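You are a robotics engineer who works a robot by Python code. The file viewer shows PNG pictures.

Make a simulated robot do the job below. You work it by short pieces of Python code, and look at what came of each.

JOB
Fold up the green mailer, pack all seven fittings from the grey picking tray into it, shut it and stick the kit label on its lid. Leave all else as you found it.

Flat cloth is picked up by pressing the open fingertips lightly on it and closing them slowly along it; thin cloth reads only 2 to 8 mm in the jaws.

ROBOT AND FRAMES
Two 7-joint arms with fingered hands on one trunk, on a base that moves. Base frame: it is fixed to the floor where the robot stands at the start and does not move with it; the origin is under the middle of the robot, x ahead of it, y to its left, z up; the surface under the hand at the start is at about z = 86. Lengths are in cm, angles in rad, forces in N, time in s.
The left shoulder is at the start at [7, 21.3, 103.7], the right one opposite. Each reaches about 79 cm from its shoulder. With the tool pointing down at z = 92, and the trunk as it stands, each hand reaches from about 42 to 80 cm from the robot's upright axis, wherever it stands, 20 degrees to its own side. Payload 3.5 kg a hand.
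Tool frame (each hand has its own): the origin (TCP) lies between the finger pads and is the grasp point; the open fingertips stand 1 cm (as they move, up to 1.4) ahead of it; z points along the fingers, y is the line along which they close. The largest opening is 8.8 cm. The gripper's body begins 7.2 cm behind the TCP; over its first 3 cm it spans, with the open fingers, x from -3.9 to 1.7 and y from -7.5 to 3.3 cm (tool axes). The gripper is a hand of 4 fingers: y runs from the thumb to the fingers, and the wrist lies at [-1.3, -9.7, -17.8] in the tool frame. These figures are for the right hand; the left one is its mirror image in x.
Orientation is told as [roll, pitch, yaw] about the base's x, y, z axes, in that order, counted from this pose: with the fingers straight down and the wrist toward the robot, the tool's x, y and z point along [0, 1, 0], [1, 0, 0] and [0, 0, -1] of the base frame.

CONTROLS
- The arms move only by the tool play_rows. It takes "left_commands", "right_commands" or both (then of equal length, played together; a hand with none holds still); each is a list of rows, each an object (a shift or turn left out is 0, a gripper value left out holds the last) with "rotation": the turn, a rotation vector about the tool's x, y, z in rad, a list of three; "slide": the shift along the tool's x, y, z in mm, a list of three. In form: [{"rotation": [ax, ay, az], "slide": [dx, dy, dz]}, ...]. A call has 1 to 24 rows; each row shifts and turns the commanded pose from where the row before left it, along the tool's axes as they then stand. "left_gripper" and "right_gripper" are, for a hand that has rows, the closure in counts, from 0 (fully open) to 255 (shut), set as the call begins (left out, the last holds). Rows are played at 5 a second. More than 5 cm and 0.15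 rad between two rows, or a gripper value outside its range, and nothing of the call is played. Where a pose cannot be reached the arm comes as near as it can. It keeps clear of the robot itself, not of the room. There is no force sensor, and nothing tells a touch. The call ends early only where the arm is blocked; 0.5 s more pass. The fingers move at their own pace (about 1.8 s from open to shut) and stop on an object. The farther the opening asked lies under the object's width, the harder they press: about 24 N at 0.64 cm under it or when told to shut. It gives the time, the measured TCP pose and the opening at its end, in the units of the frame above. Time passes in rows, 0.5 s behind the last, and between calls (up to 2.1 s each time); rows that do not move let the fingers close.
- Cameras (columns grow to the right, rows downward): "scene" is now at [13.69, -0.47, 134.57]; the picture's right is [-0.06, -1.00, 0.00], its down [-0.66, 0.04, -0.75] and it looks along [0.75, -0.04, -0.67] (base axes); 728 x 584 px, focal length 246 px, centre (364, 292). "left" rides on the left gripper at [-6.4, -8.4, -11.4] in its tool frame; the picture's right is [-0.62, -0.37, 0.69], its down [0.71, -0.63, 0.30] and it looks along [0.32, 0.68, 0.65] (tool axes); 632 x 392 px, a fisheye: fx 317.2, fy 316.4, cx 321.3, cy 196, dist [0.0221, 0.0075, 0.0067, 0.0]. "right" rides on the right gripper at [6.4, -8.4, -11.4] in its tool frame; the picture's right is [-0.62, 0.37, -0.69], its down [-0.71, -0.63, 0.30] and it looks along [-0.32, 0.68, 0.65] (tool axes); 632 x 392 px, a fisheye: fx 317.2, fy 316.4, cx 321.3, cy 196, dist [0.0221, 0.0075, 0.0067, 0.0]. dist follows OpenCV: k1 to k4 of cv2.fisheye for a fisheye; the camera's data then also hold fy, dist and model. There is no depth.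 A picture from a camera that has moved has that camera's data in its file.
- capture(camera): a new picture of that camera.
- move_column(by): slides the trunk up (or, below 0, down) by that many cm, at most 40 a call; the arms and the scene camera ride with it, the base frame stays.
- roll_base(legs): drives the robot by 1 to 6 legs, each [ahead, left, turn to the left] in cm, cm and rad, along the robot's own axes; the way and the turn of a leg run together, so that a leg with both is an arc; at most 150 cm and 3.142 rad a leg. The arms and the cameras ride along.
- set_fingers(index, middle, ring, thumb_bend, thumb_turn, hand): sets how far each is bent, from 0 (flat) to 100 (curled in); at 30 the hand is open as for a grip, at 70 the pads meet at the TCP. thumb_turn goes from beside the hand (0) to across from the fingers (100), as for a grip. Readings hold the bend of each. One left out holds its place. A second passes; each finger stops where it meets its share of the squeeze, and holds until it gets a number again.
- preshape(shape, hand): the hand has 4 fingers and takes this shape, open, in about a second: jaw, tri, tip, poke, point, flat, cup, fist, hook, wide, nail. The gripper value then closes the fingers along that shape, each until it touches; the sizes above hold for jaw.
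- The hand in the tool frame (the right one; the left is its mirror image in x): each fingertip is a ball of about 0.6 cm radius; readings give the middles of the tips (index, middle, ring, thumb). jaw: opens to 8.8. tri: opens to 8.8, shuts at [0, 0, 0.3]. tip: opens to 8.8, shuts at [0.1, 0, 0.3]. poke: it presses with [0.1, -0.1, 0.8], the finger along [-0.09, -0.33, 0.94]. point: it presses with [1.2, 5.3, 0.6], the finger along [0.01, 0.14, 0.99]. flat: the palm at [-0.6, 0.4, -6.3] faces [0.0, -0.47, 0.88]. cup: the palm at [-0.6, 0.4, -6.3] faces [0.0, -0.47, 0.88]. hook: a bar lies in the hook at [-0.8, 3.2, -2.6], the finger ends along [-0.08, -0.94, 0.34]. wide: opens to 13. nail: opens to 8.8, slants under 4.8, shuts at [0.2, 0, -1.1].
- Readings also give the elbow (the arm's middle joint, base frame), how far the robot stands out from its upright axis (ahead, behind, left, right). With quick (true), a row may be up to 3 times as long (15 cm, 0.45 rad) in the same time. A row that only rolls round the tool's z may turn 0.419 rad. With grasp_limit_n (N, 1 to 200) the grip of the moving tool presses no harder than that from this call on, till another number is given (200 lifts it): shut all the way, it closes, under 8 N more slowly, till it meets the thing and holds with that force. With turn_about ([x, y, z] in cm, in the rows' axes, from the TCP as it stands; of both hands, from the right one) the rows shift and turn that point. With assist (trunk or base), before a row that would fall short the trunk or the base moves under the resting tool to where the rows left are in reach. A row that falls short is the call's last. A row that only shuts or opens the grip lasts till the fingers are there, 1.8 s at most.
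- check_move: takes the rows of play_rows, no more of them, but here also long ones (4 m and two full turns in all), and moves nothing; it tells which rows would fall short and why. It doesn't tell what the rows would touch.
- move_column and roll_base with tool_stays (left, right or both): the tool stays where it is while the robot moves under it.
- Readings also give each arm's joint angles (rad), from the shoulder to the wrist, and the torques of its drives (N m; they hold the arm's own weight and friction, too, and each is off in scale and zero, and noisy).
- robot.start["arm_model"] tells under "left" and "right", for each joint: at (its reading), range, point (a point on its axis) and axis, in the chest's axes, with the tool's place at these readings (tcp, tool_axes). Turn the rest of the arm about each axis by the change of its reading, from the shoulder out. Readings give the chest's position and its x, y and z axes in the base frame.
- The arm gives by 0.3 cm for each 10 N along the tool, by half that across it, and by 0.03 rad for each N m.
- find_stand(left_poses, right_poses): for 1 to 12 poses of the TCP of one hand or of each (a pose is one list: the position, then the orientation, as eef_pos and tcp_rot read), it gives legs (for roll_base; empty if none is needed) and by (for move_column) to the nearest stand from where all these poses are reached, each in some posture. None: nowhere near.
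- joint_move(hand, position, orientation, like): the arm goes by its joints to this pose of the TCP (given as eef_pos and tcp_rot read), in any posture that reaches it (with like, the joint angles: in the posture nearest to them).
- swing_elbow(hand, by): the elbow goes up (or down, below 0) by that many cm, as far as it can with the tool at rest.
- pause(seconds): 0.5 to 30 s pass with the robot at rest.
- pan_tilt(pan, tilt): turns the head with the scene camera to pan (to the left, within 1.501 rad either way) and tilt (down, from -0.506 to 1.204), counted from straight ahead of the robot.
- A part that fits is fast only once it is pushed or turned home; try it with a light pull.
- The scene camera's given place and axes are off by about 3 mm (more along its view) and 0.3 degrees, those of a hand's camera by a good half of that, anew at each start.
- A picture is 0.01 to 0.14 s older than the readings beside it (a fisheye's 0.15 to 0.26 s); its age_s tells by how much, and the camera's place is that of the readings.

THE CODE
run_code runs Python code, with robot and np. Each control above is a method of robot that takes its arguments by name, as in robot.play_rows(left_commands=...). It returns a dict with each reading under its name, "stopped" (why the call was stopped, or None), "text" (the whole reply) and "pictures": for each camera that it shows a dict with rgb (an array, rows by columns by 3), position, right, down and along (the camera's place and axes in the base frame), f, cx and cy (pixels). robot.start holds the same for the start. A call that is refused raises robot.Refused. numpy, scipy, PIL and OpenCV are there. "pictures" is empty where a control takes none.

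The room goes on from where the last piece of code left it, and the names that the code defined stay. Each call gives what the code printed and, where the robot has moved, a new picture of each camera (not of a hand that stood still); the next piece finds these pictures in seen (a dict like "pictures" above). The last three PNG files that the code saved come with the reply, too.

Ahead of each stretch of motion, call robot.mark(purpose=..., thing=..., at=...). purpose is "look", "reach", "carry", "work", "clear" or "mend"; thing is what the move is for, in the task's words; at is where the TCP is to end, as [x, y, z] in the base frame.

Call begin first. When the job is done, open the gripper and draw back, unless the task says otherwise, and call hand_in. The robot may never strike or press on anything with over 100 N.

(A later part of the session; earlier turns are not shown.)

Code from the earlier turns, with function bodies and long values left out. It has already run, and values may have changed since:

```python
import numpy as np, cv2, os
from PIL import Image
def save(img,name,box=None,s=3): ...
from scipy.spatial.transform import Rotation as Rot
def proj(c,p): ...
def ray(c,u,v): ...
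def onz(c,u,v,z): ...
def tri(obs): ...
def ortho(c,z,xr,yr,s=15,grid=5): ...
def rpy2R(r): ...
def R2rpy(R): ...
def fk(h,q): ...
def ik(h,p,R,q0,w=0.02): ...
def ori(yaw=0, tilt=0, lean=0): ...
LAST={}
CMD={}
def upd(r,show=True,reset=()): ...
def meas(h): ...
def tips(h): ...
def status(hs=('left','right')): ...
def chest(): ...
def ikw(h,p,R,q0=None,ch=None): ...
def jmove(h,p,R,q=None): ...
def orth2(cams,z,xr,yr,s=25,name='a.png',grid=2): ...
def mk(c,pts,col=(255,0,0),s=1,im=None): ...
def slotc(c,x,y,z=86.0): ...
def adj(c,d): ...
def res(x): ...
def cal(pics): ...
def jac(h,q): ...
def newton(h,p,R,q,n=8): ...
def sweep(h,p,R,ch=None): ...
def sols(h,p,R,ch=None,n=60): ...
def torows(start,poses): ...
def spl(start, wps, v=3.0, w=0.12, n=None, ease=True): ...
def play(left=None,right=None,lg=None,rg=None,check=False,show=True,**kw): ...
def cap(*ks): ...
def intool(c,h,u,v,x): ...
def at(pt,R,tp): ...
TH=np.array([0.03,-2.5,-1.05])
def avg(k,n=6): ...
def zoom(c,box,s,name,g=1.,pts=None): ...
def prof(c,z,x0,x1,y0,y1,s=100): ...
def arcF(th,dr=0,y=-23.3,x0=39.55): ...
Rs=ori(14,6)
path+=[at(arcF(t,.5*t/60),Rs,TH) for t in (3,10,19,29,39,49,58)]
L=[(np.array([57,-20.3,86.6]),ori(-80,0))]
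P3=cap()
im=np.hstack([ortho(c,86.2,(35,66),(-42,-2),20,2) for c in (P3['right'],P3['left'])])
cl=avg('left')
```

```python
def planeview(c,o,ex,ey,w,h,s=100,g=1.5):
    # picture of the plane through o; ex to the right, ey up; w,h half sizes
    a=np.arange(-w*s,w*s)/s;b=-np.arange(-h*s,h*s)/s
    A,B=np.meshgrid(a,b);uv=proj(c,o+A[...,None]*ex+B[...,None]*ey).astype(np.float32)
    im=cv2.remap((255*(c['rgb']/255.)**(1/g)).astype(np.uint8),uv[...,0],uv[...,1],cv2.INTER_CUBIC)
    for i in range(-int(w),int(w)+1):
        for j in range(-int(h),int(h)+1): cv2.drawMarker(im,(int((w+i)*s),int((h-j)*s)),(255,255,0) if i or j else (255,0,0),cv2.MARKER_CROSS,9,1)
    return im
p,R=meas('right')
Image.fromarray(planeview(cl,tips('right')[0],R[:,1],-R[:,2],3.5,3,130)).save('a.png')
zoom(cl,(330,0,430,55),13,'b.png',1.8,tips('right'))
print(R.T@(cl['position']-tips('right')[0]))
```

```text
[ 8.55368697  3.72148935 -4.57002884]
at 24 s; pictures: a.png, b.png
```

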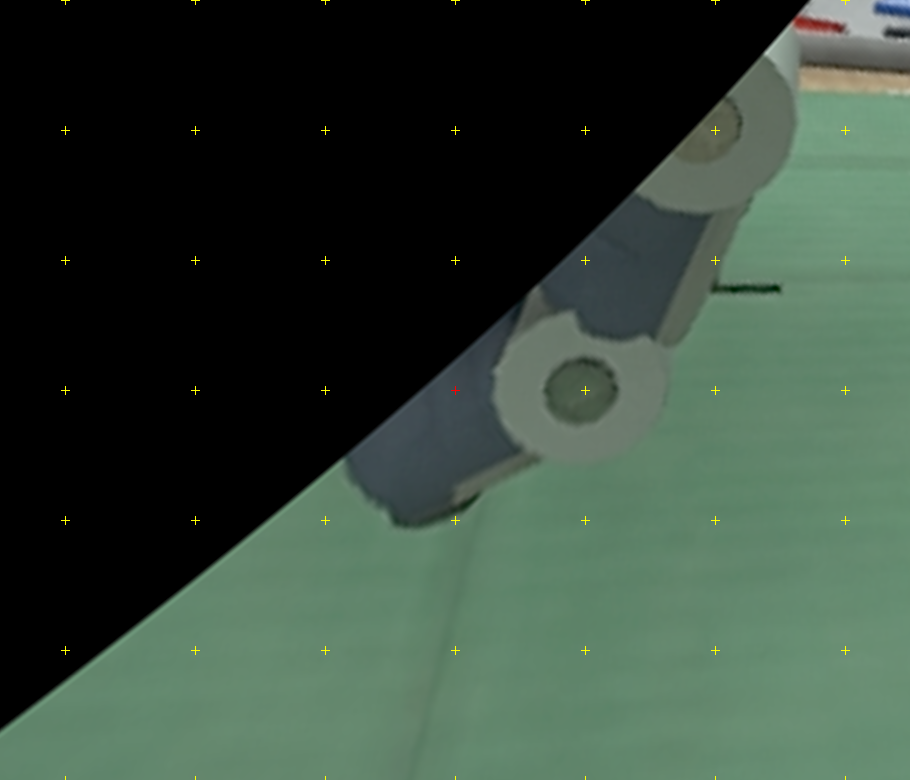

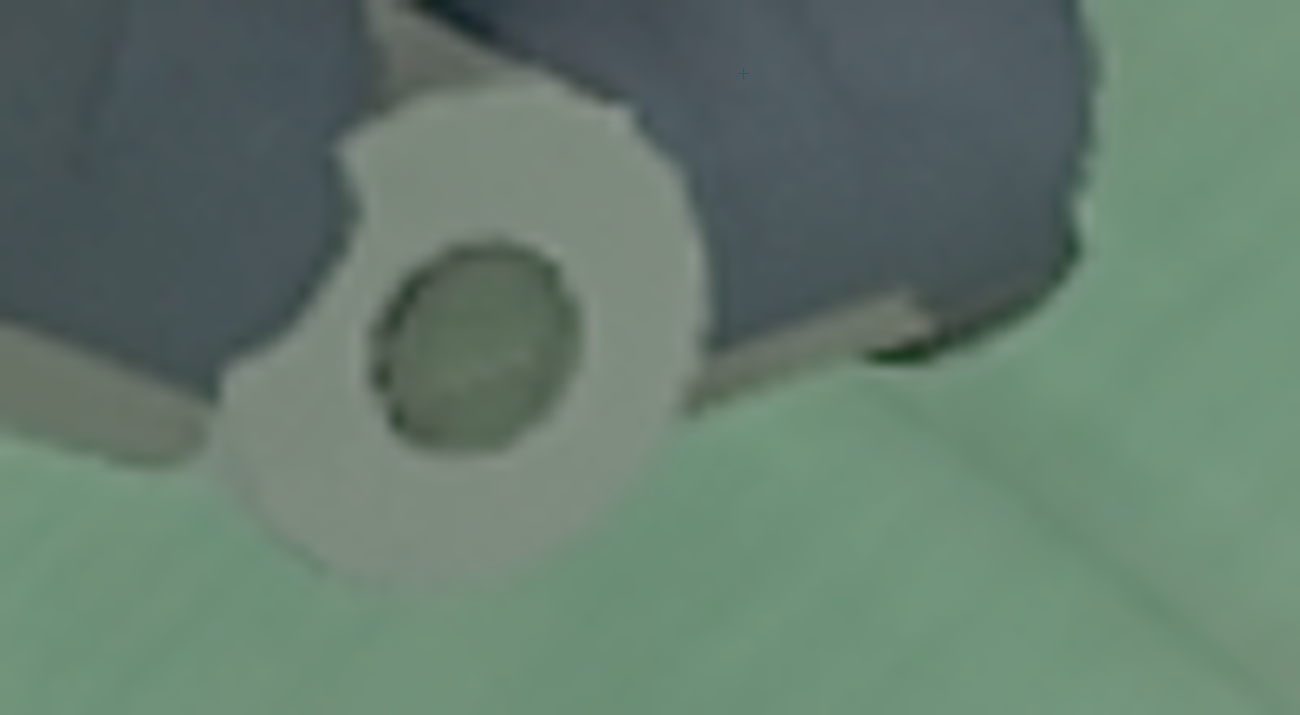

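```python
L=[(np.array([57,-20.3,86.87]),ori(-80,0))]
L+=spl(L[-1],[((53.5,-20.6,86.87),ori(-80,0))],n=6)
Rr=spl(CMD['right'],[at((35,-31,91),ori(30,20),TH)],n=7)
robot.mark(purpose='carry',thing='green mailer',at=[37.5,-20.6,86.9])
r=play(L,Rr)
P4=cap()
Image.fromarray(ortho(P4['scene'],86.2,(30,98),(-62,8),12,5)).save('b.png')
im=np.hstack([ortho(c,86.2,(30,66),(-42,-2),18,2) for c in (P4['right'],P4['left'])]);Image.fromarray(im).save('a.png')
```

```text
["left joints allow a turn about the tool's z of: [1.047, -2.618]", "right joints allow a turn about the tool's z of: [0.0, 0.0]"]
left [ 53.74 -20.77  87.09] [0.006, -0.014, -1.393] err [ 0.24 -0.17  0.22] [-0.013 -0.008  0.003] w 8.79 jaw [30.0, 30.0, 30.0, 29.0, 97.0]
   tips [[54.06, -25.69, 86.97], [55.53, -25.58, 86.88], [56.9, -25.37, 87.16], [52.87, -15.8, 86.91]] q [1.944, 0.262, 0.466, 1.377, -0.147, -0.527, -1.396] el [32.68, 0.3, 123.83]
right [ 37.34 -29.71  90.68] [0.002, -0.348, 0.527] err [-0.02 -0.04 -0.19] [0.001 0.002 0.004] w 3.7 nail [62.0, 93.0, 95.0, 41.0, 100.0]
   tips [[38.95, -28.72, 92.37], [36.34, -31.27, 94.26], [36.53, -32.66, 94.78], [34.9, -31.05, 90.97]] q [2.068, 0.274, 0.684, 2.466, 0.298, 1.131, -0.51] el [31.27, -54.82, 127.4]
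at 27 s; pictures: scene, right, left, b.png, a.png
```

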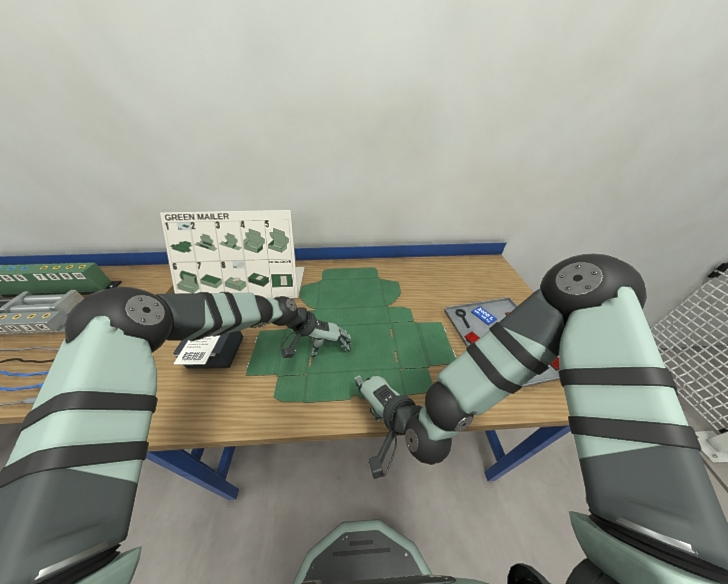

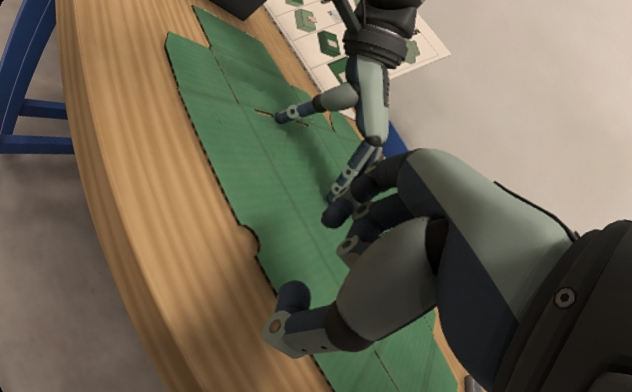

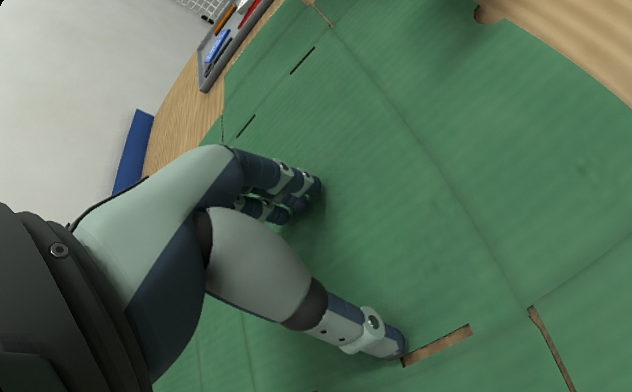

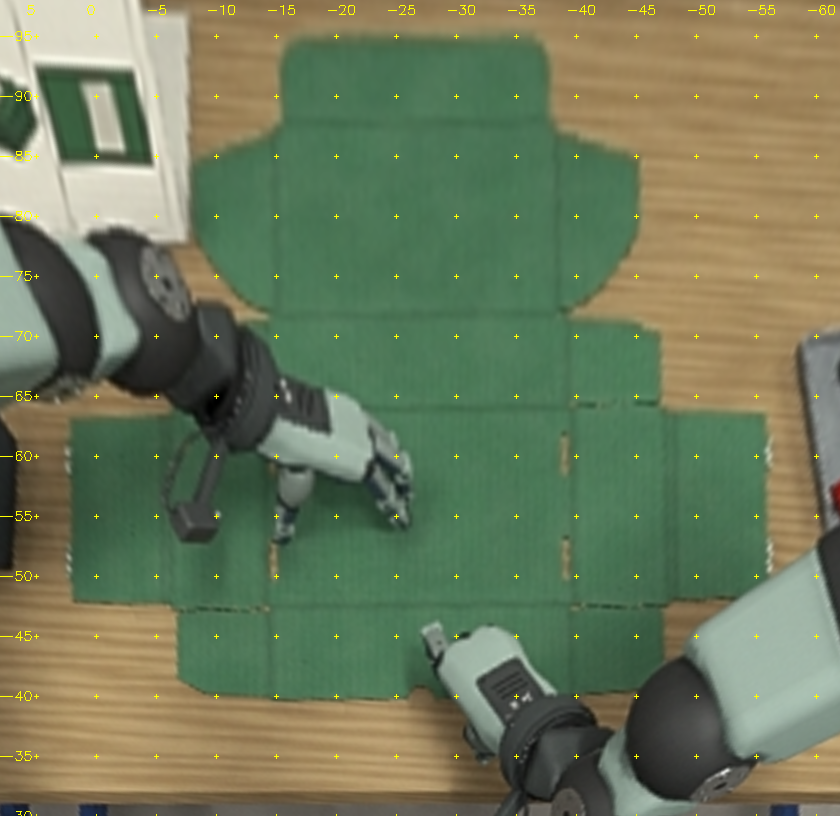

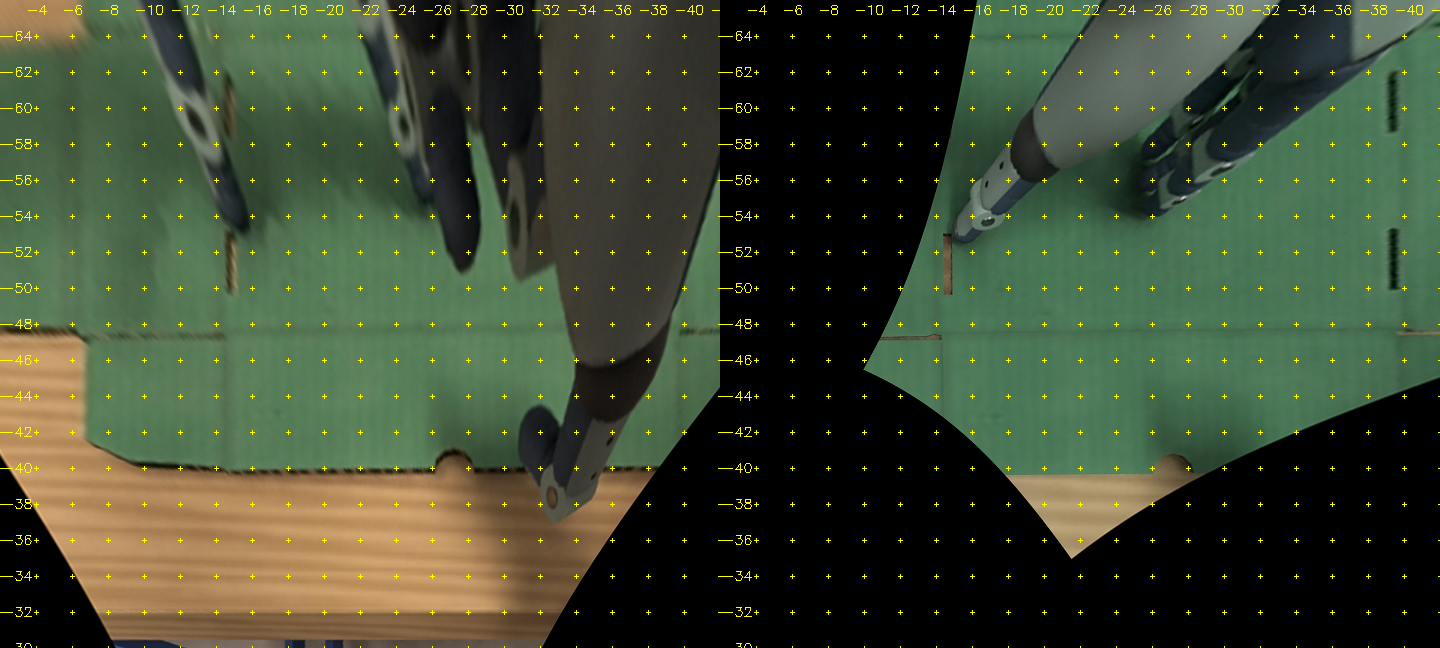

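```python
robot.mark(purpose='mend',thing='green mailer',at=[55,-24.5,87.2])
play(spl(CMD['left'],[((54,-22,87.8),ori(-80,0)),((55.5,-24.5,87.4),ori(-80,0))],n=3),show=False)
r=upd(robot.preshape(shape='wide',hand='left'));print(LAST['left_fingertips'])
```

```text
["left joints allow a turn about the tool's z of: [0.698, -2.269]"]
left [ 55.46 -24.72  87.41] [0.001, -0.001, -1.397] err [-0.04 -0.22  0.01] [-0.001 -0.001 -0.001] w 12.39 wide [14.0, 17.0, 14.0, 0.0, 100.0]
   tips [[56.18, -31.67, 88.34], [57.49, -31.37, 88.47], [58.98, -31.17, 88.66], [54.2, -17.64, 88.63]] q [1.89, 0.154, 0.515, 1.23, -0.12, -0.578, -1.328] el [33.9, -3.14, 122.48]
right [ 37.36 -29.75  90.67] [0.004, -0.348, 0.525] err [-0.   -0.08 -0.2 ] [0.003 0.003 0.003] w 3.7 nail [62.0, 93.0, 95.0, 41.0, 100.0]
   tips [[38.97, -28.76, 92.36], [36.36, -31.32, 94.25], [36.55, -32.7, 94.76], [34.92, -31.09, 90.96]] q [2.068, 0.272, 0.684, 2.468, 0.302, 1.133, -0.506] el [31.27, -54.82, 127.4]
[[-0.49, 6.97, -0.92], [0.85, 6.9, -1.05], [2.35, 6.96, -1.24], [-0.02, -7.19, -1.23]]
at 29 s; pictures: scene, left
```

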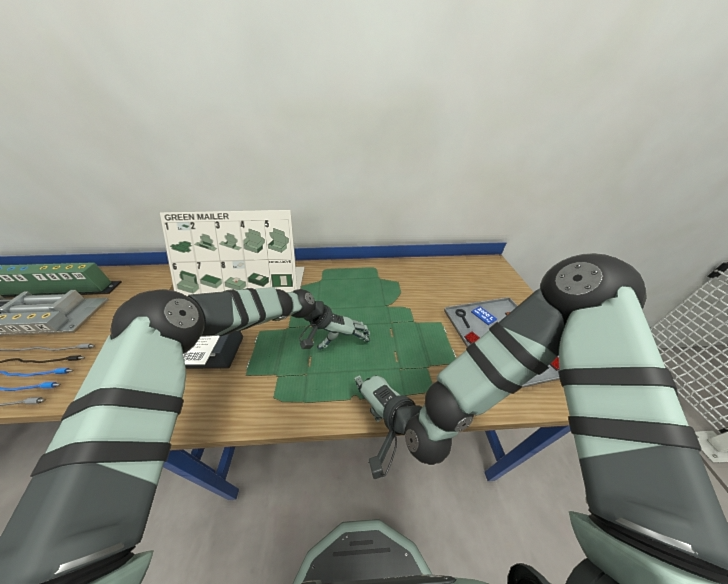

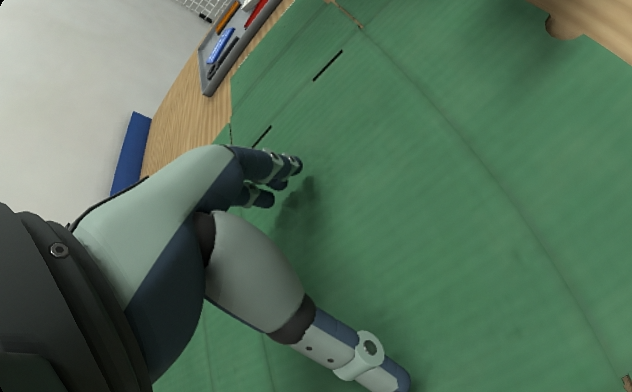

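```python
Rw=ori(-80,1)
L=spl(CMD['left'],[((55.5,-24.5,85.3),Rw)],n=4)
L+=spl(L[-1],[((51.5,-24.7,85.3),Rw)],n=6)
robot.mark(purpose='carry',thing='green mailer',at=[36,-24.7,85.3])
r=play(L);print(LAST['left_fingertips'],LAST['left_joint torques'])
P4=cap()
Image.fromarray(ortho(P4['scene'],86.2,(30,98),(-62,8),12,5)).save('b.png')
```

```text
["left joints allow a turn about the tool's z of: [1.222, -2.443]"]
left [ 51.67 -24.8   85.51] [0.005, -0.019, -1.395] err [ 0.17 -0.1   0.21] [-0.001 -0.005  0.001] w 12.97 wide [13.0, 15.0, 12.0, 0.0, 100.0]
   tips [[52.4, -31.82, 86.89], [53.78, -31.6, 86.7], [55.15, -31.5, 87.06], [50.4, -17.81, 86.78]] q [1.923, 0.19, 0.487, 1.435, -0.147, -0.415, -1.358] el [33.29, -2.12, 123.4]
[[-0.5, 7.06, -1.25], [0.89, 7.08, -1.05], [2.26, 7.23, -1.4], [-0.02, -7.08, -1.4]] [16.68, 0.08, 3.83, -2.17, -0.32, -0.2, 0.0]
at 31 s; pictures: scene, left, b.png
```

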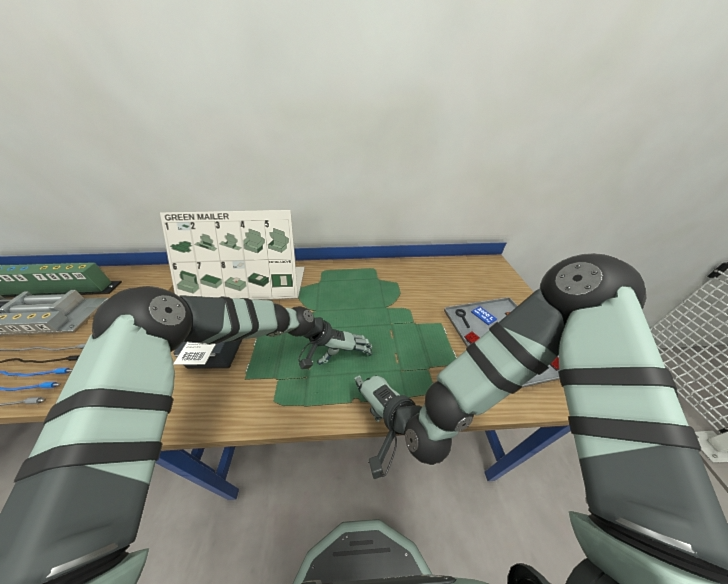

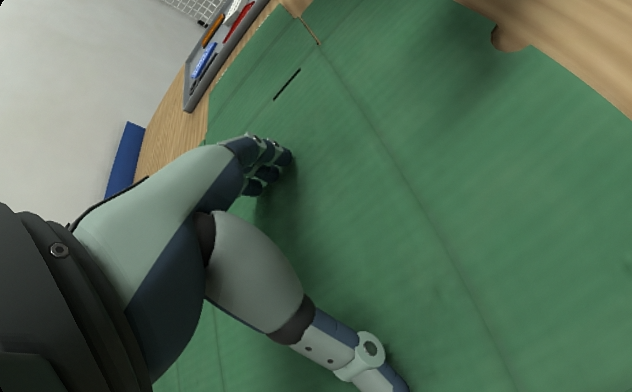

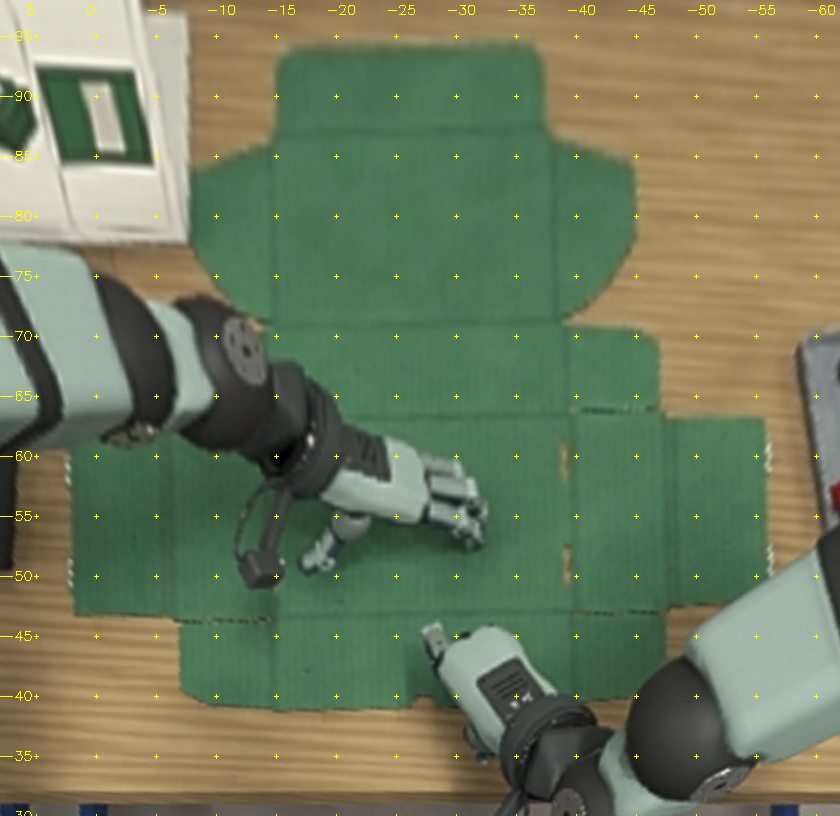

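```python
IX=np.array([0.05,2.35,-0.94])
Rl=ori(0,-10);Rr_=ori(0,-8)
L=spl(CMD['left'],[((52,-23,88.5),ori(-72,0)),((57,-10,91),ori(-30,-6)),at((65,-2.6,88.3),Rl,(0,3.7,.5))],v=4,w=.13)
Rr=spl(CMD['right'],[((50,-43,91),ori(15,5)),at((65.2,-51.7,88),Rr_,IX)],n=len(L))
play(L,Rr,check=True)
robot.mark(purpose='reach',thing='green mailer',at=list(Rr[-1][0]))
r=play(L,Rr,lg=130);print(LAST['left_fingertips'],LAST['right_fingertips'])
P4=cap()
im=np.hstack([ortho(P4['left'],86.2,(54,72),(-12,6),35,2),ortho(P4['right'],86.2,(54,72),(-60,-42),35,2)]);Image.fromarray(im).save('a.png')
```

```text
every row is in reach
left fingertips at the last pose, as now bent (base frame): [[68.6, -3.1, 89.4], [68.6, -1.7, 89.3], [68.8, -0.3, 89.6], [54.7, -2.6, 92.0]]
right fingertips at the last pose, as now bent (base frame): [[65.2, -51.7, 88.0], [63.0, -52.6, 91.2], [62.8, -53.9, 92.0], [60.4, -51.7, 88.9]]
["left joints allow a turn about the tool's z of: [1.047, -1.047]", "right joints allow a turn about the tool's z of: [1.047, -1.047]"]
left [61.46 -2.54 89.47] [-0.001, 0.177, -0.001] err [0.02 0.06 0.04] [-0.001  0.002 -0.001] w 6.16 wide [42.0, 41.0, 41.0, 43.0, 99.0]
   tips [[65.05, -3.08, 88.5], [65.11, -1.68, 88.51], [65.14, -0.24, 88.82], [57.68, -2.5, 89.96]] q [2.037, 0.344, 0.422, 1.276, 0.436, -0.262, -0.464] el [31.22, 2.73, 125.9]
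right [ 62.79 -51.74  87.34] [0.002, 0.136, 0.0] err [ 0.05  0.01 -0.06] [ 0.002 -0.004 -0.   ] w 3.7 nail [62.0, 93.0, 95.0, 41.0, 100.0]
   tips [[65.25, -51.69, 87.95], [63.0, -52.59, 91.28], [62.76, -53.88, 91.98], [60.46, -51.67, 88.89]] q [1.951, 0.339, 0.471, 1.21, 0.431, -0.208, -0.492] el [31.97, -57.16, 123.62]
[[-0.54, 3.7, 0.32], [0.86, 3.76, 0.3], [2.3, 3.73, -0.01], [0.04, -3.81, 0.18]] [[0.05, 2.35, -0.94], [-0.84, -0.33, -3.93], [-2.13, -0.66, -4.6], [0.07, -2.52, -1.22]]
at 35 s; pictures: scene, right, left, a.png
```

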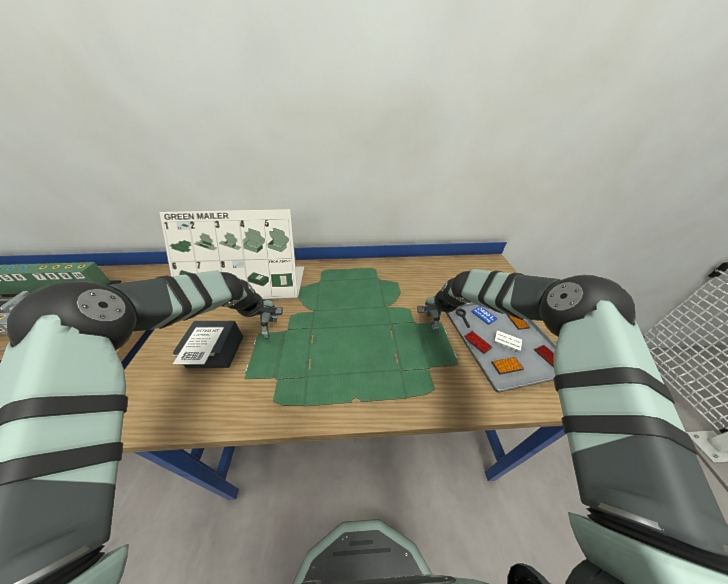

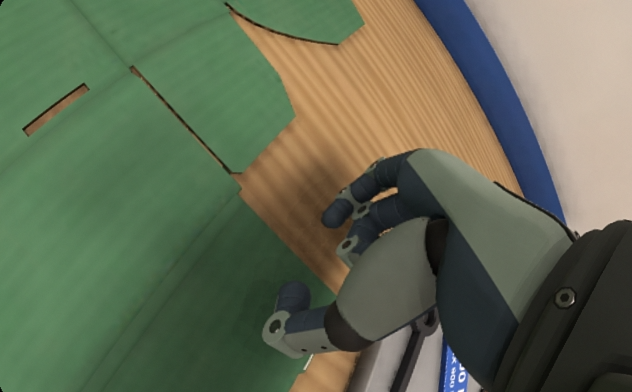

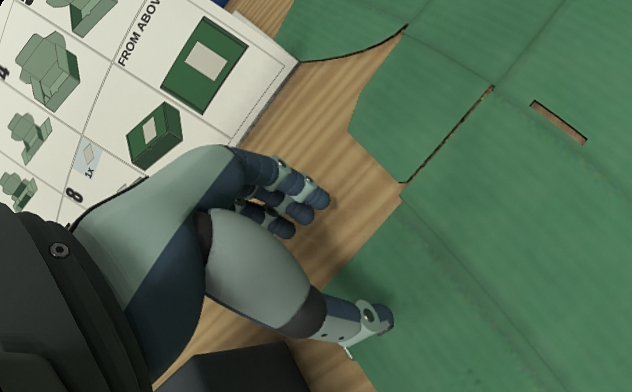

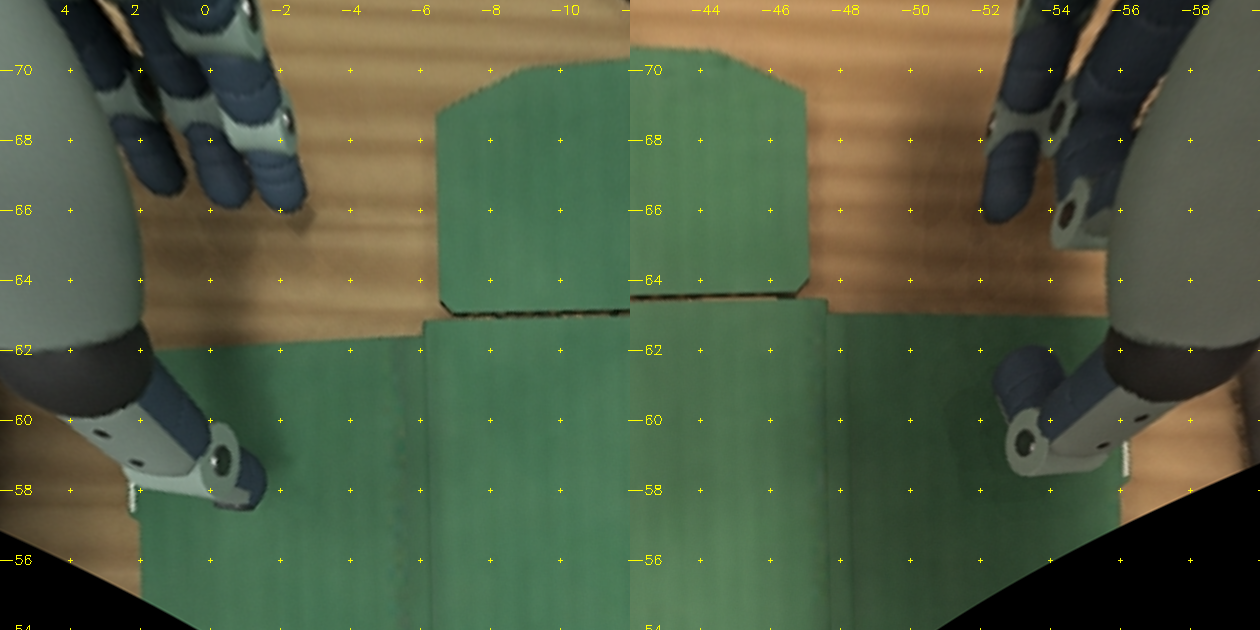

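```python
LI=np.array([-.54,3.7,.32])
L=spl(CMD['left'],[at((64.2,-3.1,86.42),Rl,LI)],n=3)
Rr=spl(CMD['right'],[at((64.4,-51.7,86.48),Rr_,IX)],n=3)
L+=spl(L[-1],[at((62.3,-3.1,86.42),Rl,LI)],n=3,ease=False);Rr+=spl(Rr[-1],[at((62.2,-51.7,86.48),Rr_,IX)],n=3,ease=False)
L+=spl(L[-1],[at((44.6,-3.2,86.42),Rl,LI)],n=14);Rr+=spl(Rr[-1],[at((44.45,-51.8,86.48),Rr_,IX)],n=14)
play(L,Rr,check=True)
robot.mark(purpose='carry',thing='green mailer',at=list(Rr[-1][0]))
r=play(L,Rr)
P4=cap()
Image.fromarray(ortho(P4['scene'],86.2,(14,82),(-62,8),12,5)).save('b.png')
```

```text
every row is in reach
left fingertips at the last pose, as now bent (base frame): [[44.6, -3.2, 86.4], [44.7, -1.8, 86.4], [44.8, -0.4, 86.7], [37.3, -2.7, 87.8]]
right fingertips at the last pose, as now bent (base frame): [[44.5, -51.8, 86.5], [42.2, -52.7, 89.8], [42.0, -54.0, 90.5], [39.6, -51.8, 87.4]]
["left joints allow a turn about the tool's z of: [3.665, -4.014]", "right joints allow a turn about the tool's z of: [4.014, -3.665]"]
left [41.32 -2.82 87.62] [0.0, 0.169, 0.0] err [ 0.31 -0.16  0.24] [ 0.    -0.006  0.   ] w 6.16 wide [41.0, 42.0, 41.0, 43.0, 99.0]
   tips [[45.06, -3.27, 86.72], [44.96, -1.86, 86.72], [45.0, -0.52, 87.0], [37.53, -2.78, 88.08]] q [2.351, 0.649, 0.326, 2.227, 0.529, 0.335, -0.351] el [24.2, 10.79, 130.5]
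right [ 41.93 -51.85  85.9 ] [0.0, 0.136, 0.0] err [-0.06 -0.    0.02] [-0.    -0.004 -0.   ] w 3.7 nail [62.0, 93.0, 95.0, 41.0, 100.0]
   tips [[44.39, -51.8, 86.51], [42.14, -52.69, 89.84], [41.9, -53.98, 90.55], [39.6, -51.78, 87.45]] q [2.262, 0.681, 0.368, 2.197, 0.524, 0.412, -0.387] el [24.72, -66.39, 128.43]
at 40 s; pictures: scene, right, left, b.png
```

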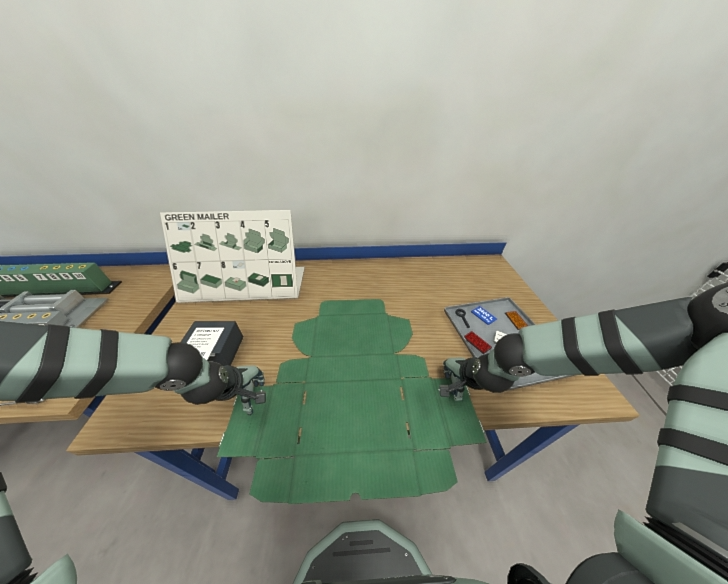

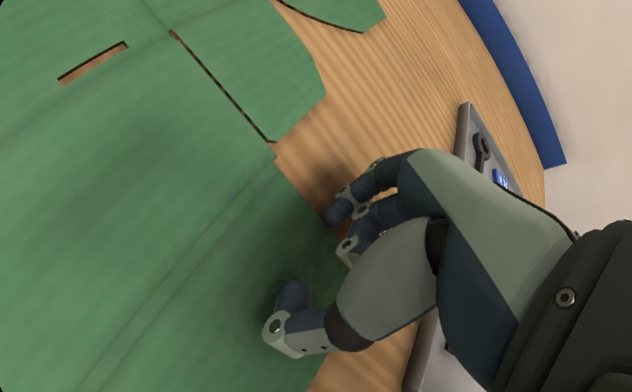

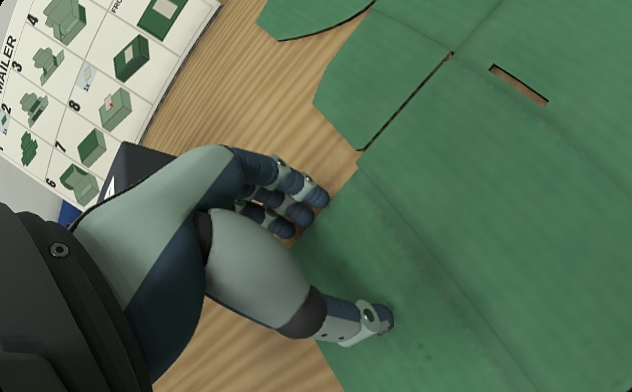

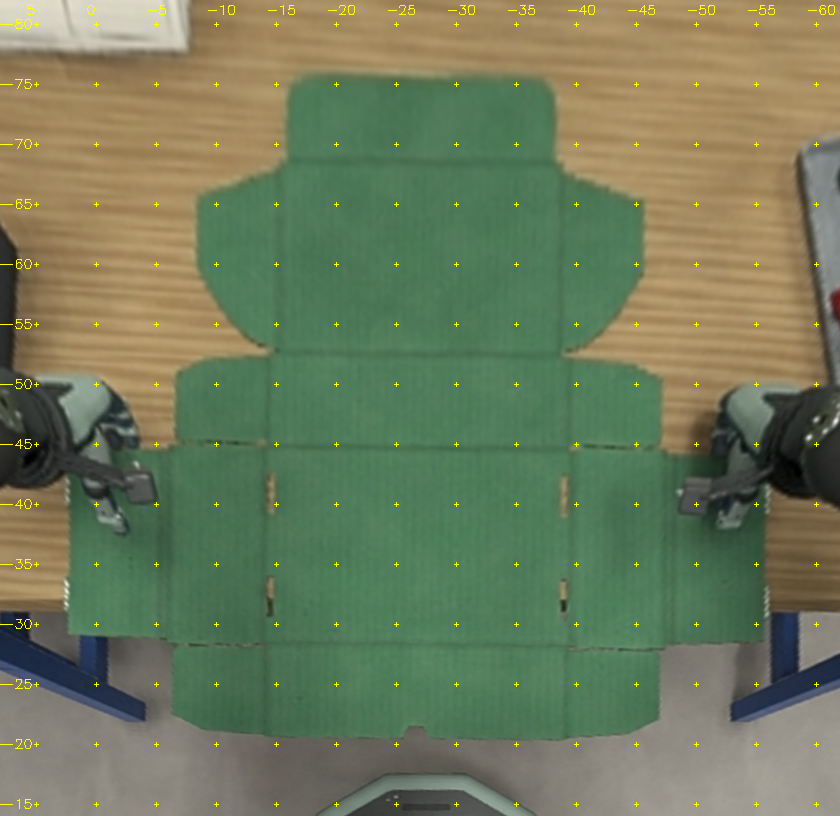

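```python
# blank model: local u (ahead), v (left), w (up); angles in degrees
def Tm(axis,pt,a):
    M=np.eye(4);M[:3,:3]=Rot.from_rotvec(np.array(axis,float)*np.radians(a)).as_matrix();pt=np.array(pt,float);M[:3,3]=pt-M[:3,:3]@pt;return M
A0=dict(F=0,B=0,lid=0,tuck=0,eFL=0,eFR=0,eBL=0,eBR=0,dL=0,dR=0,oL=0,oR=0,sL=0,sR=0,iL=0,iR=0,tip=0)
BOX=dict(x=36.5,y=-26.8,z=86.2,yaw=-0.012)
def panels(A=None,B=None):
    a=dict(A0);a.update(A or {});b=dict(BOX);b.update(B or {})
    W=np.eye(4);W[:3,:3]=Rot.from_euler('z',b['yaw']).as_matrix();W[:3,3]=[b['x'],b['y'],b['z']]
    W=Tm((0,-1,0),(32,0,86.05),a['tip'])@W
    o={}
    def add(n,T,pts): o[n]=(T,np.array([(T@[u,v,0,1])[:3] for u,v in pts]))
    rect=lambda u0,u1,v0,v1:[(u0,v0),(u1,v0),(u1,v1),(u0,v1)]
    add('base',W,rect(-8.2,8.2,-12.6,12.6))
    TF=W@Tm((0,1,0),(-8.2,0,0),a['F']);TB=W@Tm((0,-1,0),(8.2,0,0),a['B'])
    add('F',TF,rect(-16.08,-8.2,-12.55,12.55));add('B',TB,rect(8.2,16.08,-12.55,12.55))
    TL=TB@Tm((0,-1,0),(16.08,0,0),a['lid']);add('lid',TL,rect(16.08,32.05,-11.65,11.65))
    add('tuck',TL@Tm((0,-1,0),(32.05,0,0),a['tuck']),[(32.05,-11.2),(37.5,-11.1),(38.7,-10.5),(39.1,-9.3),(39.1,9.3),(38.7,10.5),(37.5,11.1),(32.05,11.2)])
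    for s,n in ((1,'L'),(-1,'R')):
        for q,m,T in ((-1,'F',TF),(1,'B',TB)):
            add('e'+m+n,T@Tm((s,0,0),(0,s*12.55,0),a['e'+m+n]),[(q*u,s*v) for u,v in [(8.5,12.55),(8.5,19.85),(8.9,20.25),(14.15,20.25),(15.55,17.8),(15.9,12.55)]])
        add('d'+n,TL@Tm((s,0,0),(0,s*11.65,0),a['d'+n]),[(u,s*v) for u,v in [(16.3,11.65),(16.6,13),(17.7,14.5),(19.3,16),(21.3,17.5),(23.2,18.5),(29.1,18.5),(31.5,11.65)]])
        To=W@Tm((s,0,0),(0,s*12.65,0),a['o'+n]);add('o'+n,To,rect(-8.3,8.3,s*12.65,s*20.72))
        Ts=To@Tm((s,0,0),(0,s*20.72,0),a['s'+n]);add('s'+n,Ts,rect(-7.9,7.9,s*20.72,s*21.35))
        add('i'+n,Ts@Tm((s,0,0),(0,s*21.35,0),a['i'+n]),[(-7.9,s*21.35),(7.9,s*21.35),(7.6,s*28.85),(-7.6,s*28.85)])
    return o
def pt(n,u,v,w=0,A=None,B=None): return (panels(A,B)[n][0]@[u,v,w,1])[:3]
def over(c,A=None,B=None,box=None,s=3,name='a.png',only=None,g=1.2,pts=None):
    box=box or (0,0,c['rgb'].shape[1],c['rgb'].shape[0]);im=zoom(c,box,s,None,g,pts)
    for n,(T,Pn) in panels(A,B).items():
        if only and n not in only: continue
        for p,q in zip(Pn,np.roll(Pn,-1,0)):
            X=np.linspace(p,q,max(2,int(np.linalg.norm(p-q)*2)));X=X[(X-c['position'])@c['along']>1]
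            for u,v in (proj(c,X)+.5-box[:2])*s: cv2.circle(im,(int(u),int(v)),1,(255,60,60),-1)
    if name: Image.fromarray(im).save(name)
    return im
over(P4['scene'],box=(200,280,510,520),s=4)
def best(h,p,R,ch=None):
    q,e,m,pts=ikw(h,p,R,np.array([1.7,.6,.6,1.8,0,.5,-.8]),ch);return '%.1f m%.2f q%s el%s'%(e,m,q.round(1),pts[3].round(0))
TC=np.array([0,-.9,.3]);FL=np.array([.5,8.9,-1.7])
for bx in (-2.1,-7):
    ch=(bx+.7,-27.5,115.6);print(bx)
    for h,(p,R) in [('left',at((29.4,-26,86.8),ori(-65,15),TC)),('left',at((36,-25,86.8),ori(-55,30),TC)),('right',at((57,-37,87),ori(65,0),FL)),('right',at((46,-37,98),ori(90,0),FL)),('right',at((37,-37,96),ori(90,0),FL)),('right',at((23,-37,84),ori(85,20),FL)),('right',at((26,-37,92),ori(85,0),FL))]:
        print(' ',h,p.round(0),best(h,p,R,ch))
```

```text
-2.1
  left [ 30. -27.  87.] 0.0 m0.05 q[ 1.9  0.6  0.6  2.5 -0.2  0.6 -1.7] el[ 31.   9. 120.]
  left [ 36. -26.  88.] 0.0 m0.20 q[ 1.7  0.6  0.4  2.3 -0.8  0.5 -2. ] el[ 30.  10. 117.]
  right [ 54. -45.  85.] 0.0 m0.91 q[ 2.   0.5  0.4  1.5 -0.1 -0.4 -1.4] el[ 31. -62. 123.]
  right [ 46. -46.  96.] 0.0 m0.74 q[ 2.2  0.7  0.6  1.7  0.4 -0.8 -1.9] el[ 25. -67. 128.]
  right [ 38. -46.  94.] 0.0 m0.42 q[ 2.3  1.   0.7  2.1  0.6 -0.5 -2. ] el[ 20. -72. 126.]
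  right [ 23. -45.  79.] 0.0 m0.29 q[ 1.8  0.7 -0.3  2.2 -0.8 -0.2 -2.3] el[ 28. -68. 119.]
  right [ 26. -46.  90.] 0.3 m0.00 q[ 2.4  0.2 -0.5  2.5 -0.7 -0.2 -2. ] el[ 26. -56. 136.]
-7
  left [ 30. -27.  87.] 0.0 m0.20 q[ 1.9  0.6  0.6  2.3 -0.1  0.4 -1.6] el[ 25.   9. 121.]
  left [ 36. -26.  88.] 0.0 m0.36 q[ 1.8  0.6  0.4  2.2 -0.7  0.4 -1.7] el[ 26.   8. 119.]
  right [ 54. -45.  85.] 0.0 m0.82 q[ 1.8  0.4  0.4  1.2 -0.1 -0.6 -1.4] el[ 28. -60. 121.]
  right [ 46. -46.  96.] 0.0 m0.76 q[ 2.2  0.5  0.4  1.5 -0.1 -0.9 -1.7] el[ 23. -62. 129.]
  right [ 38. -46.  94.] 0.0 m0.63 q[ 2.2  0.9  0.7  1.9  0.5 -0.6 -2. ] el[ 18. -70. 126.]
  right [ 23. -45.  79.] 0.0 m0.42 q[ 1.9  0.7 -0.2  2.1 -0.8 -0.3 -2.2] el[ 23. -67. 120.]
  right [ 26. -46.  90.] 0.0 m0.16 q[ 2.4  0.2 -0.4  2.4 -0.8 -0.2 -1.8] el[ 21. -55. 136.]
at 40 s; pictures: a.png
```

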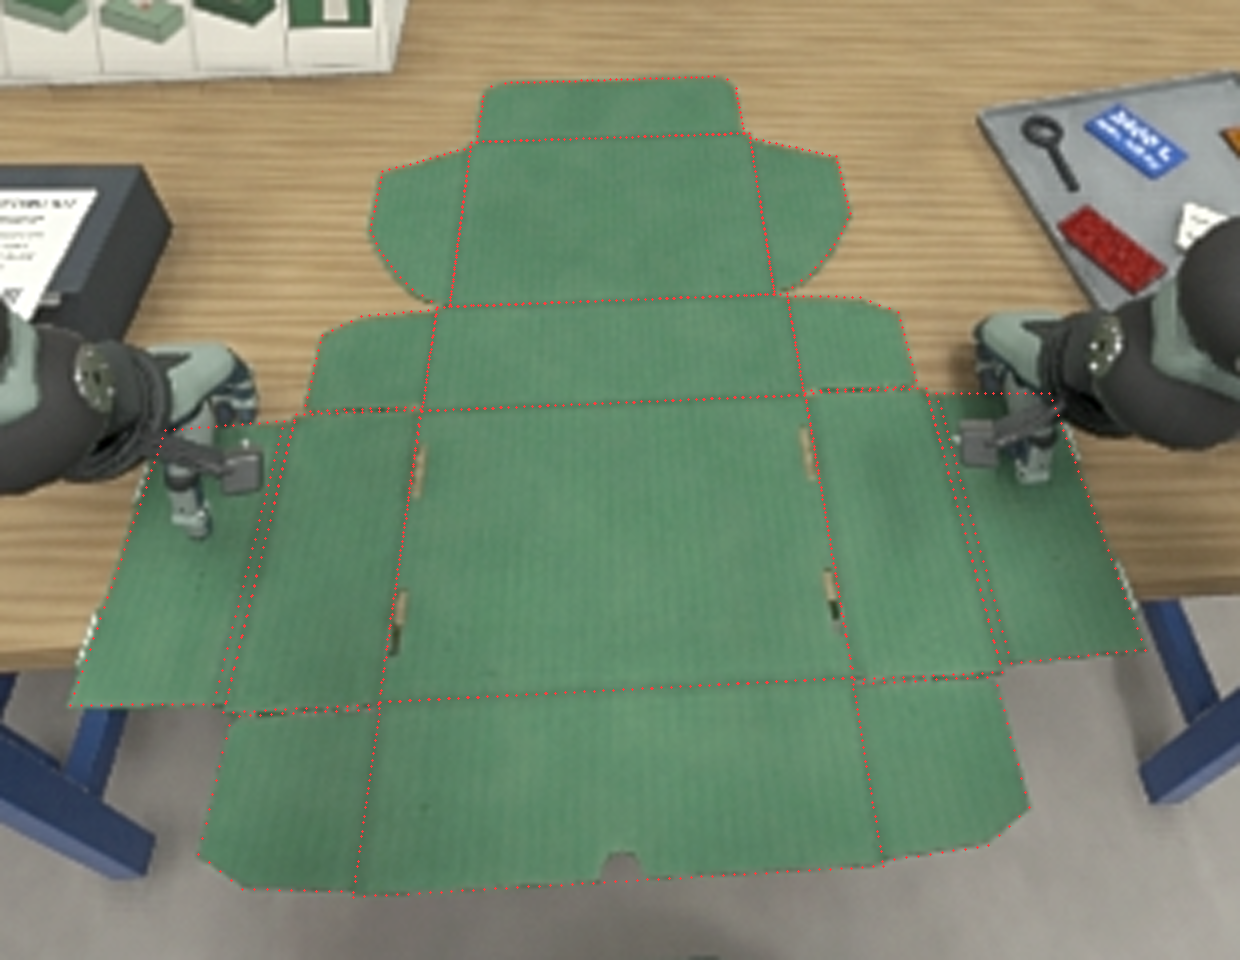

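```python
Rp=ori(-60,15);Ri=ori(65,0)
pl,Rl0=CMD['left'];pr,Rr0=CMD['right']
L=spl(CMD['left'],[(pl+[0.3,-.5,1.8],Rl0),((38,-14,91),ori(-30,3)),at((35.4,-26,89),Rp,TC)],v=4,w=.14)
Rr=spl(CMD['right'],[(pr+[.5,0,2.2],Rr0),((49,-55,91),ori(30,-3)),at((59,-48,92),Ri,FL)],n=len(L))
play(L,Rr,check=True)
robot.mark(purpose='reach',thing='green mailer',at=[29.8,-26.7,88])
play(L,Rr,lg=240,show=False)
upd(robot.roll_base(legs=[[-6,0,0]]),False,('left','right'))
r=upd(robot.preshape(shape='flat',hand='right'));print(LAST['left_fingertips'],LAST['right_fingertips'],LAST['robot x, y, heading'])
```

```text
every row is in reach
left fingertips at the last pose, as now bent (base frame): [[37.3, -30.2, 90.2], [38.5, -29.4, 90.2], [39.6, -28.8, 90.5], [34.0, -23.6, 88.3]]
right fingertips at the last pose, as now bent (base frame): [[56.6, -54.1, 91.3], [56.2, -56.9, 94.2], [57.3, -57.8, 94.9], [54.5, -58.5, 91.5]]
["left joints allow a turn about the tool's z of: [2.443, -0.349]", "right joints allow a turn about the tool's z of: [2.793, -0.873]"]
left [ 30.13 -26.72  89.55] [-0.003, -0.261, -1.042] err [ 0.   -0.01 -0.01] [0. 0. 0.] w 0.7 wide [66.0, 67.0, 67.0, 67.0, 100.0]
   tips [[30.16, -27.83, 89.36], [31.36, -27.17, 89.54], [32.64, -26.44, 89.8], [29.7, -25.88, 89.12]] q [1.983, 0.56, 0.651, 2.337, -0.084, 0.499, -1.393] el [23.61, 8.07, 123.98]
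right [ 49.72 -56.31  90.32] [0.003, -0.002, 1.135] err [0.02 0.02 0.  ] [0.    0.    0.002] w 8.07 flat [5.0, 5.0, 6.0, 34.0, 11.0]
   tips [[52.17, -48.96, 92.12], [54.12, -49.1, 91.39], [55.59, -50.51, 91.93], [47.78, -50.58, 94.2]] q [2.037, 0.67, 0.365, 1.264, -0.042, -0.764, -1.557] el [21.35, -66.33, 123.77]
[[-0.53, 0.89, 0.44], [0.84, 0.97, 0.27], [2.31, 1.06, 0.02], [0.05, -1.02, 0.17]] [[0.89, 7.7, -1.78], [-0.94, 8.4, -1.06], [-2.87, 7.74, -1.6], [4.19, 4.38, -3.86]] [-8.02, -27.4, -0.002]
at 46 s; pictures: scene, right, left
```

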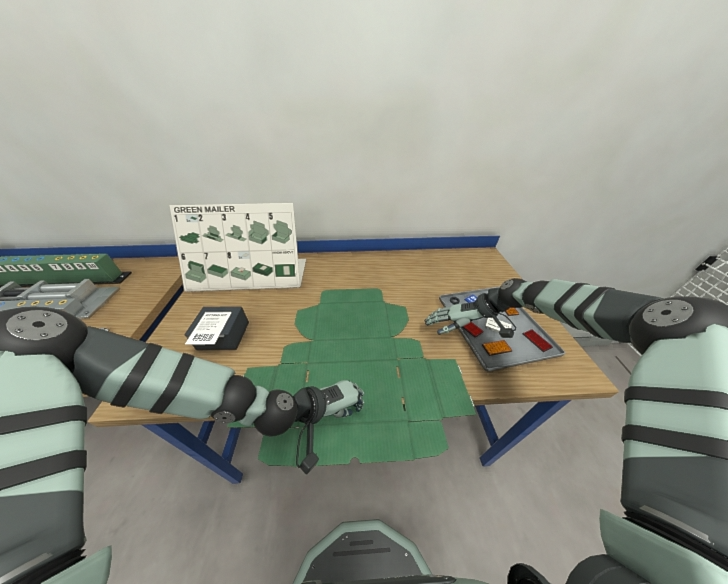

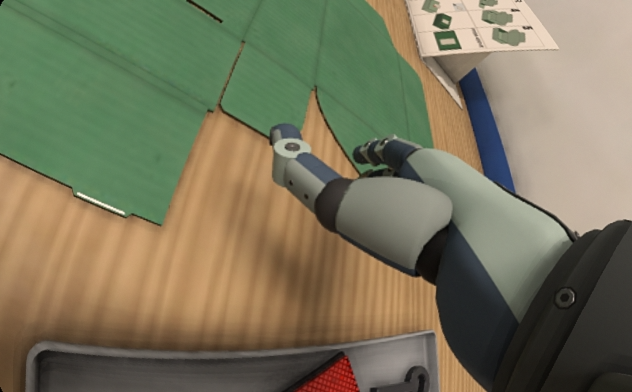

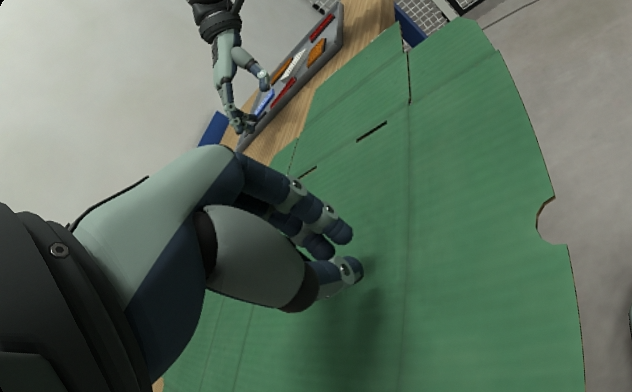

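```python
LT=np.array([0.05,-1.02,0.17])
Ry=lambda a:Rot.from_euler('y',a,degrees=True).as_matrix()
Rp2=Ry(-12)@ori(-68,18)
L=spl(CMD['left'],[at((29.35,-26.5,87.0),Rp2,LT)],n=3)+[at(p,Rp2,LT) for p in [(29.35,-26.5,86.7),(29.33,-26.5,86.45),(29.3,-26.5,86.2),(29.27,-26.5,85.95),(29.25,-26.5,85.75)]]
play(L,check=True)
robot.mark(purpose='work',thing='green mailer',at=list(L[-1][0]))
r=play(L);P5=cap()
over(P5['scene'],dict(tip=18),box=(220,260,500,480),s=4)
```

```text
every row is in reach
left fingertips at the last pose, as now bent (base frame): [[29.2, -28.5, 86.1], [30.5, -28.0, 86.5], [31.7, -27.4, 87.1], [29.2, -26.5, 85.7]]
["left joints allow a turn about the tool's z of: [2.269, -0.698]"]
left [ 29.41 -27.44  86.41] [0.215, -0.395, -1.26] err [-0.03 -0.07  0.13] [-0.007 -0.008  0.001] w 0.6 wide [66.0, 67.0, 67.0, 68.0, 100.0]
   tips [[29.32, -28.55, 86.25], [30.53, -28.05, 86.71], [31.81, -27.51, 87.25], [29.29, -26.72, 85.88]] q [1.712, 0.62, 0.613, 2.306, -0.431, 0.524, -2.044] el [24.3, 9.7, 117.01]
at 48 s; pictures: scene, left, a.png
```

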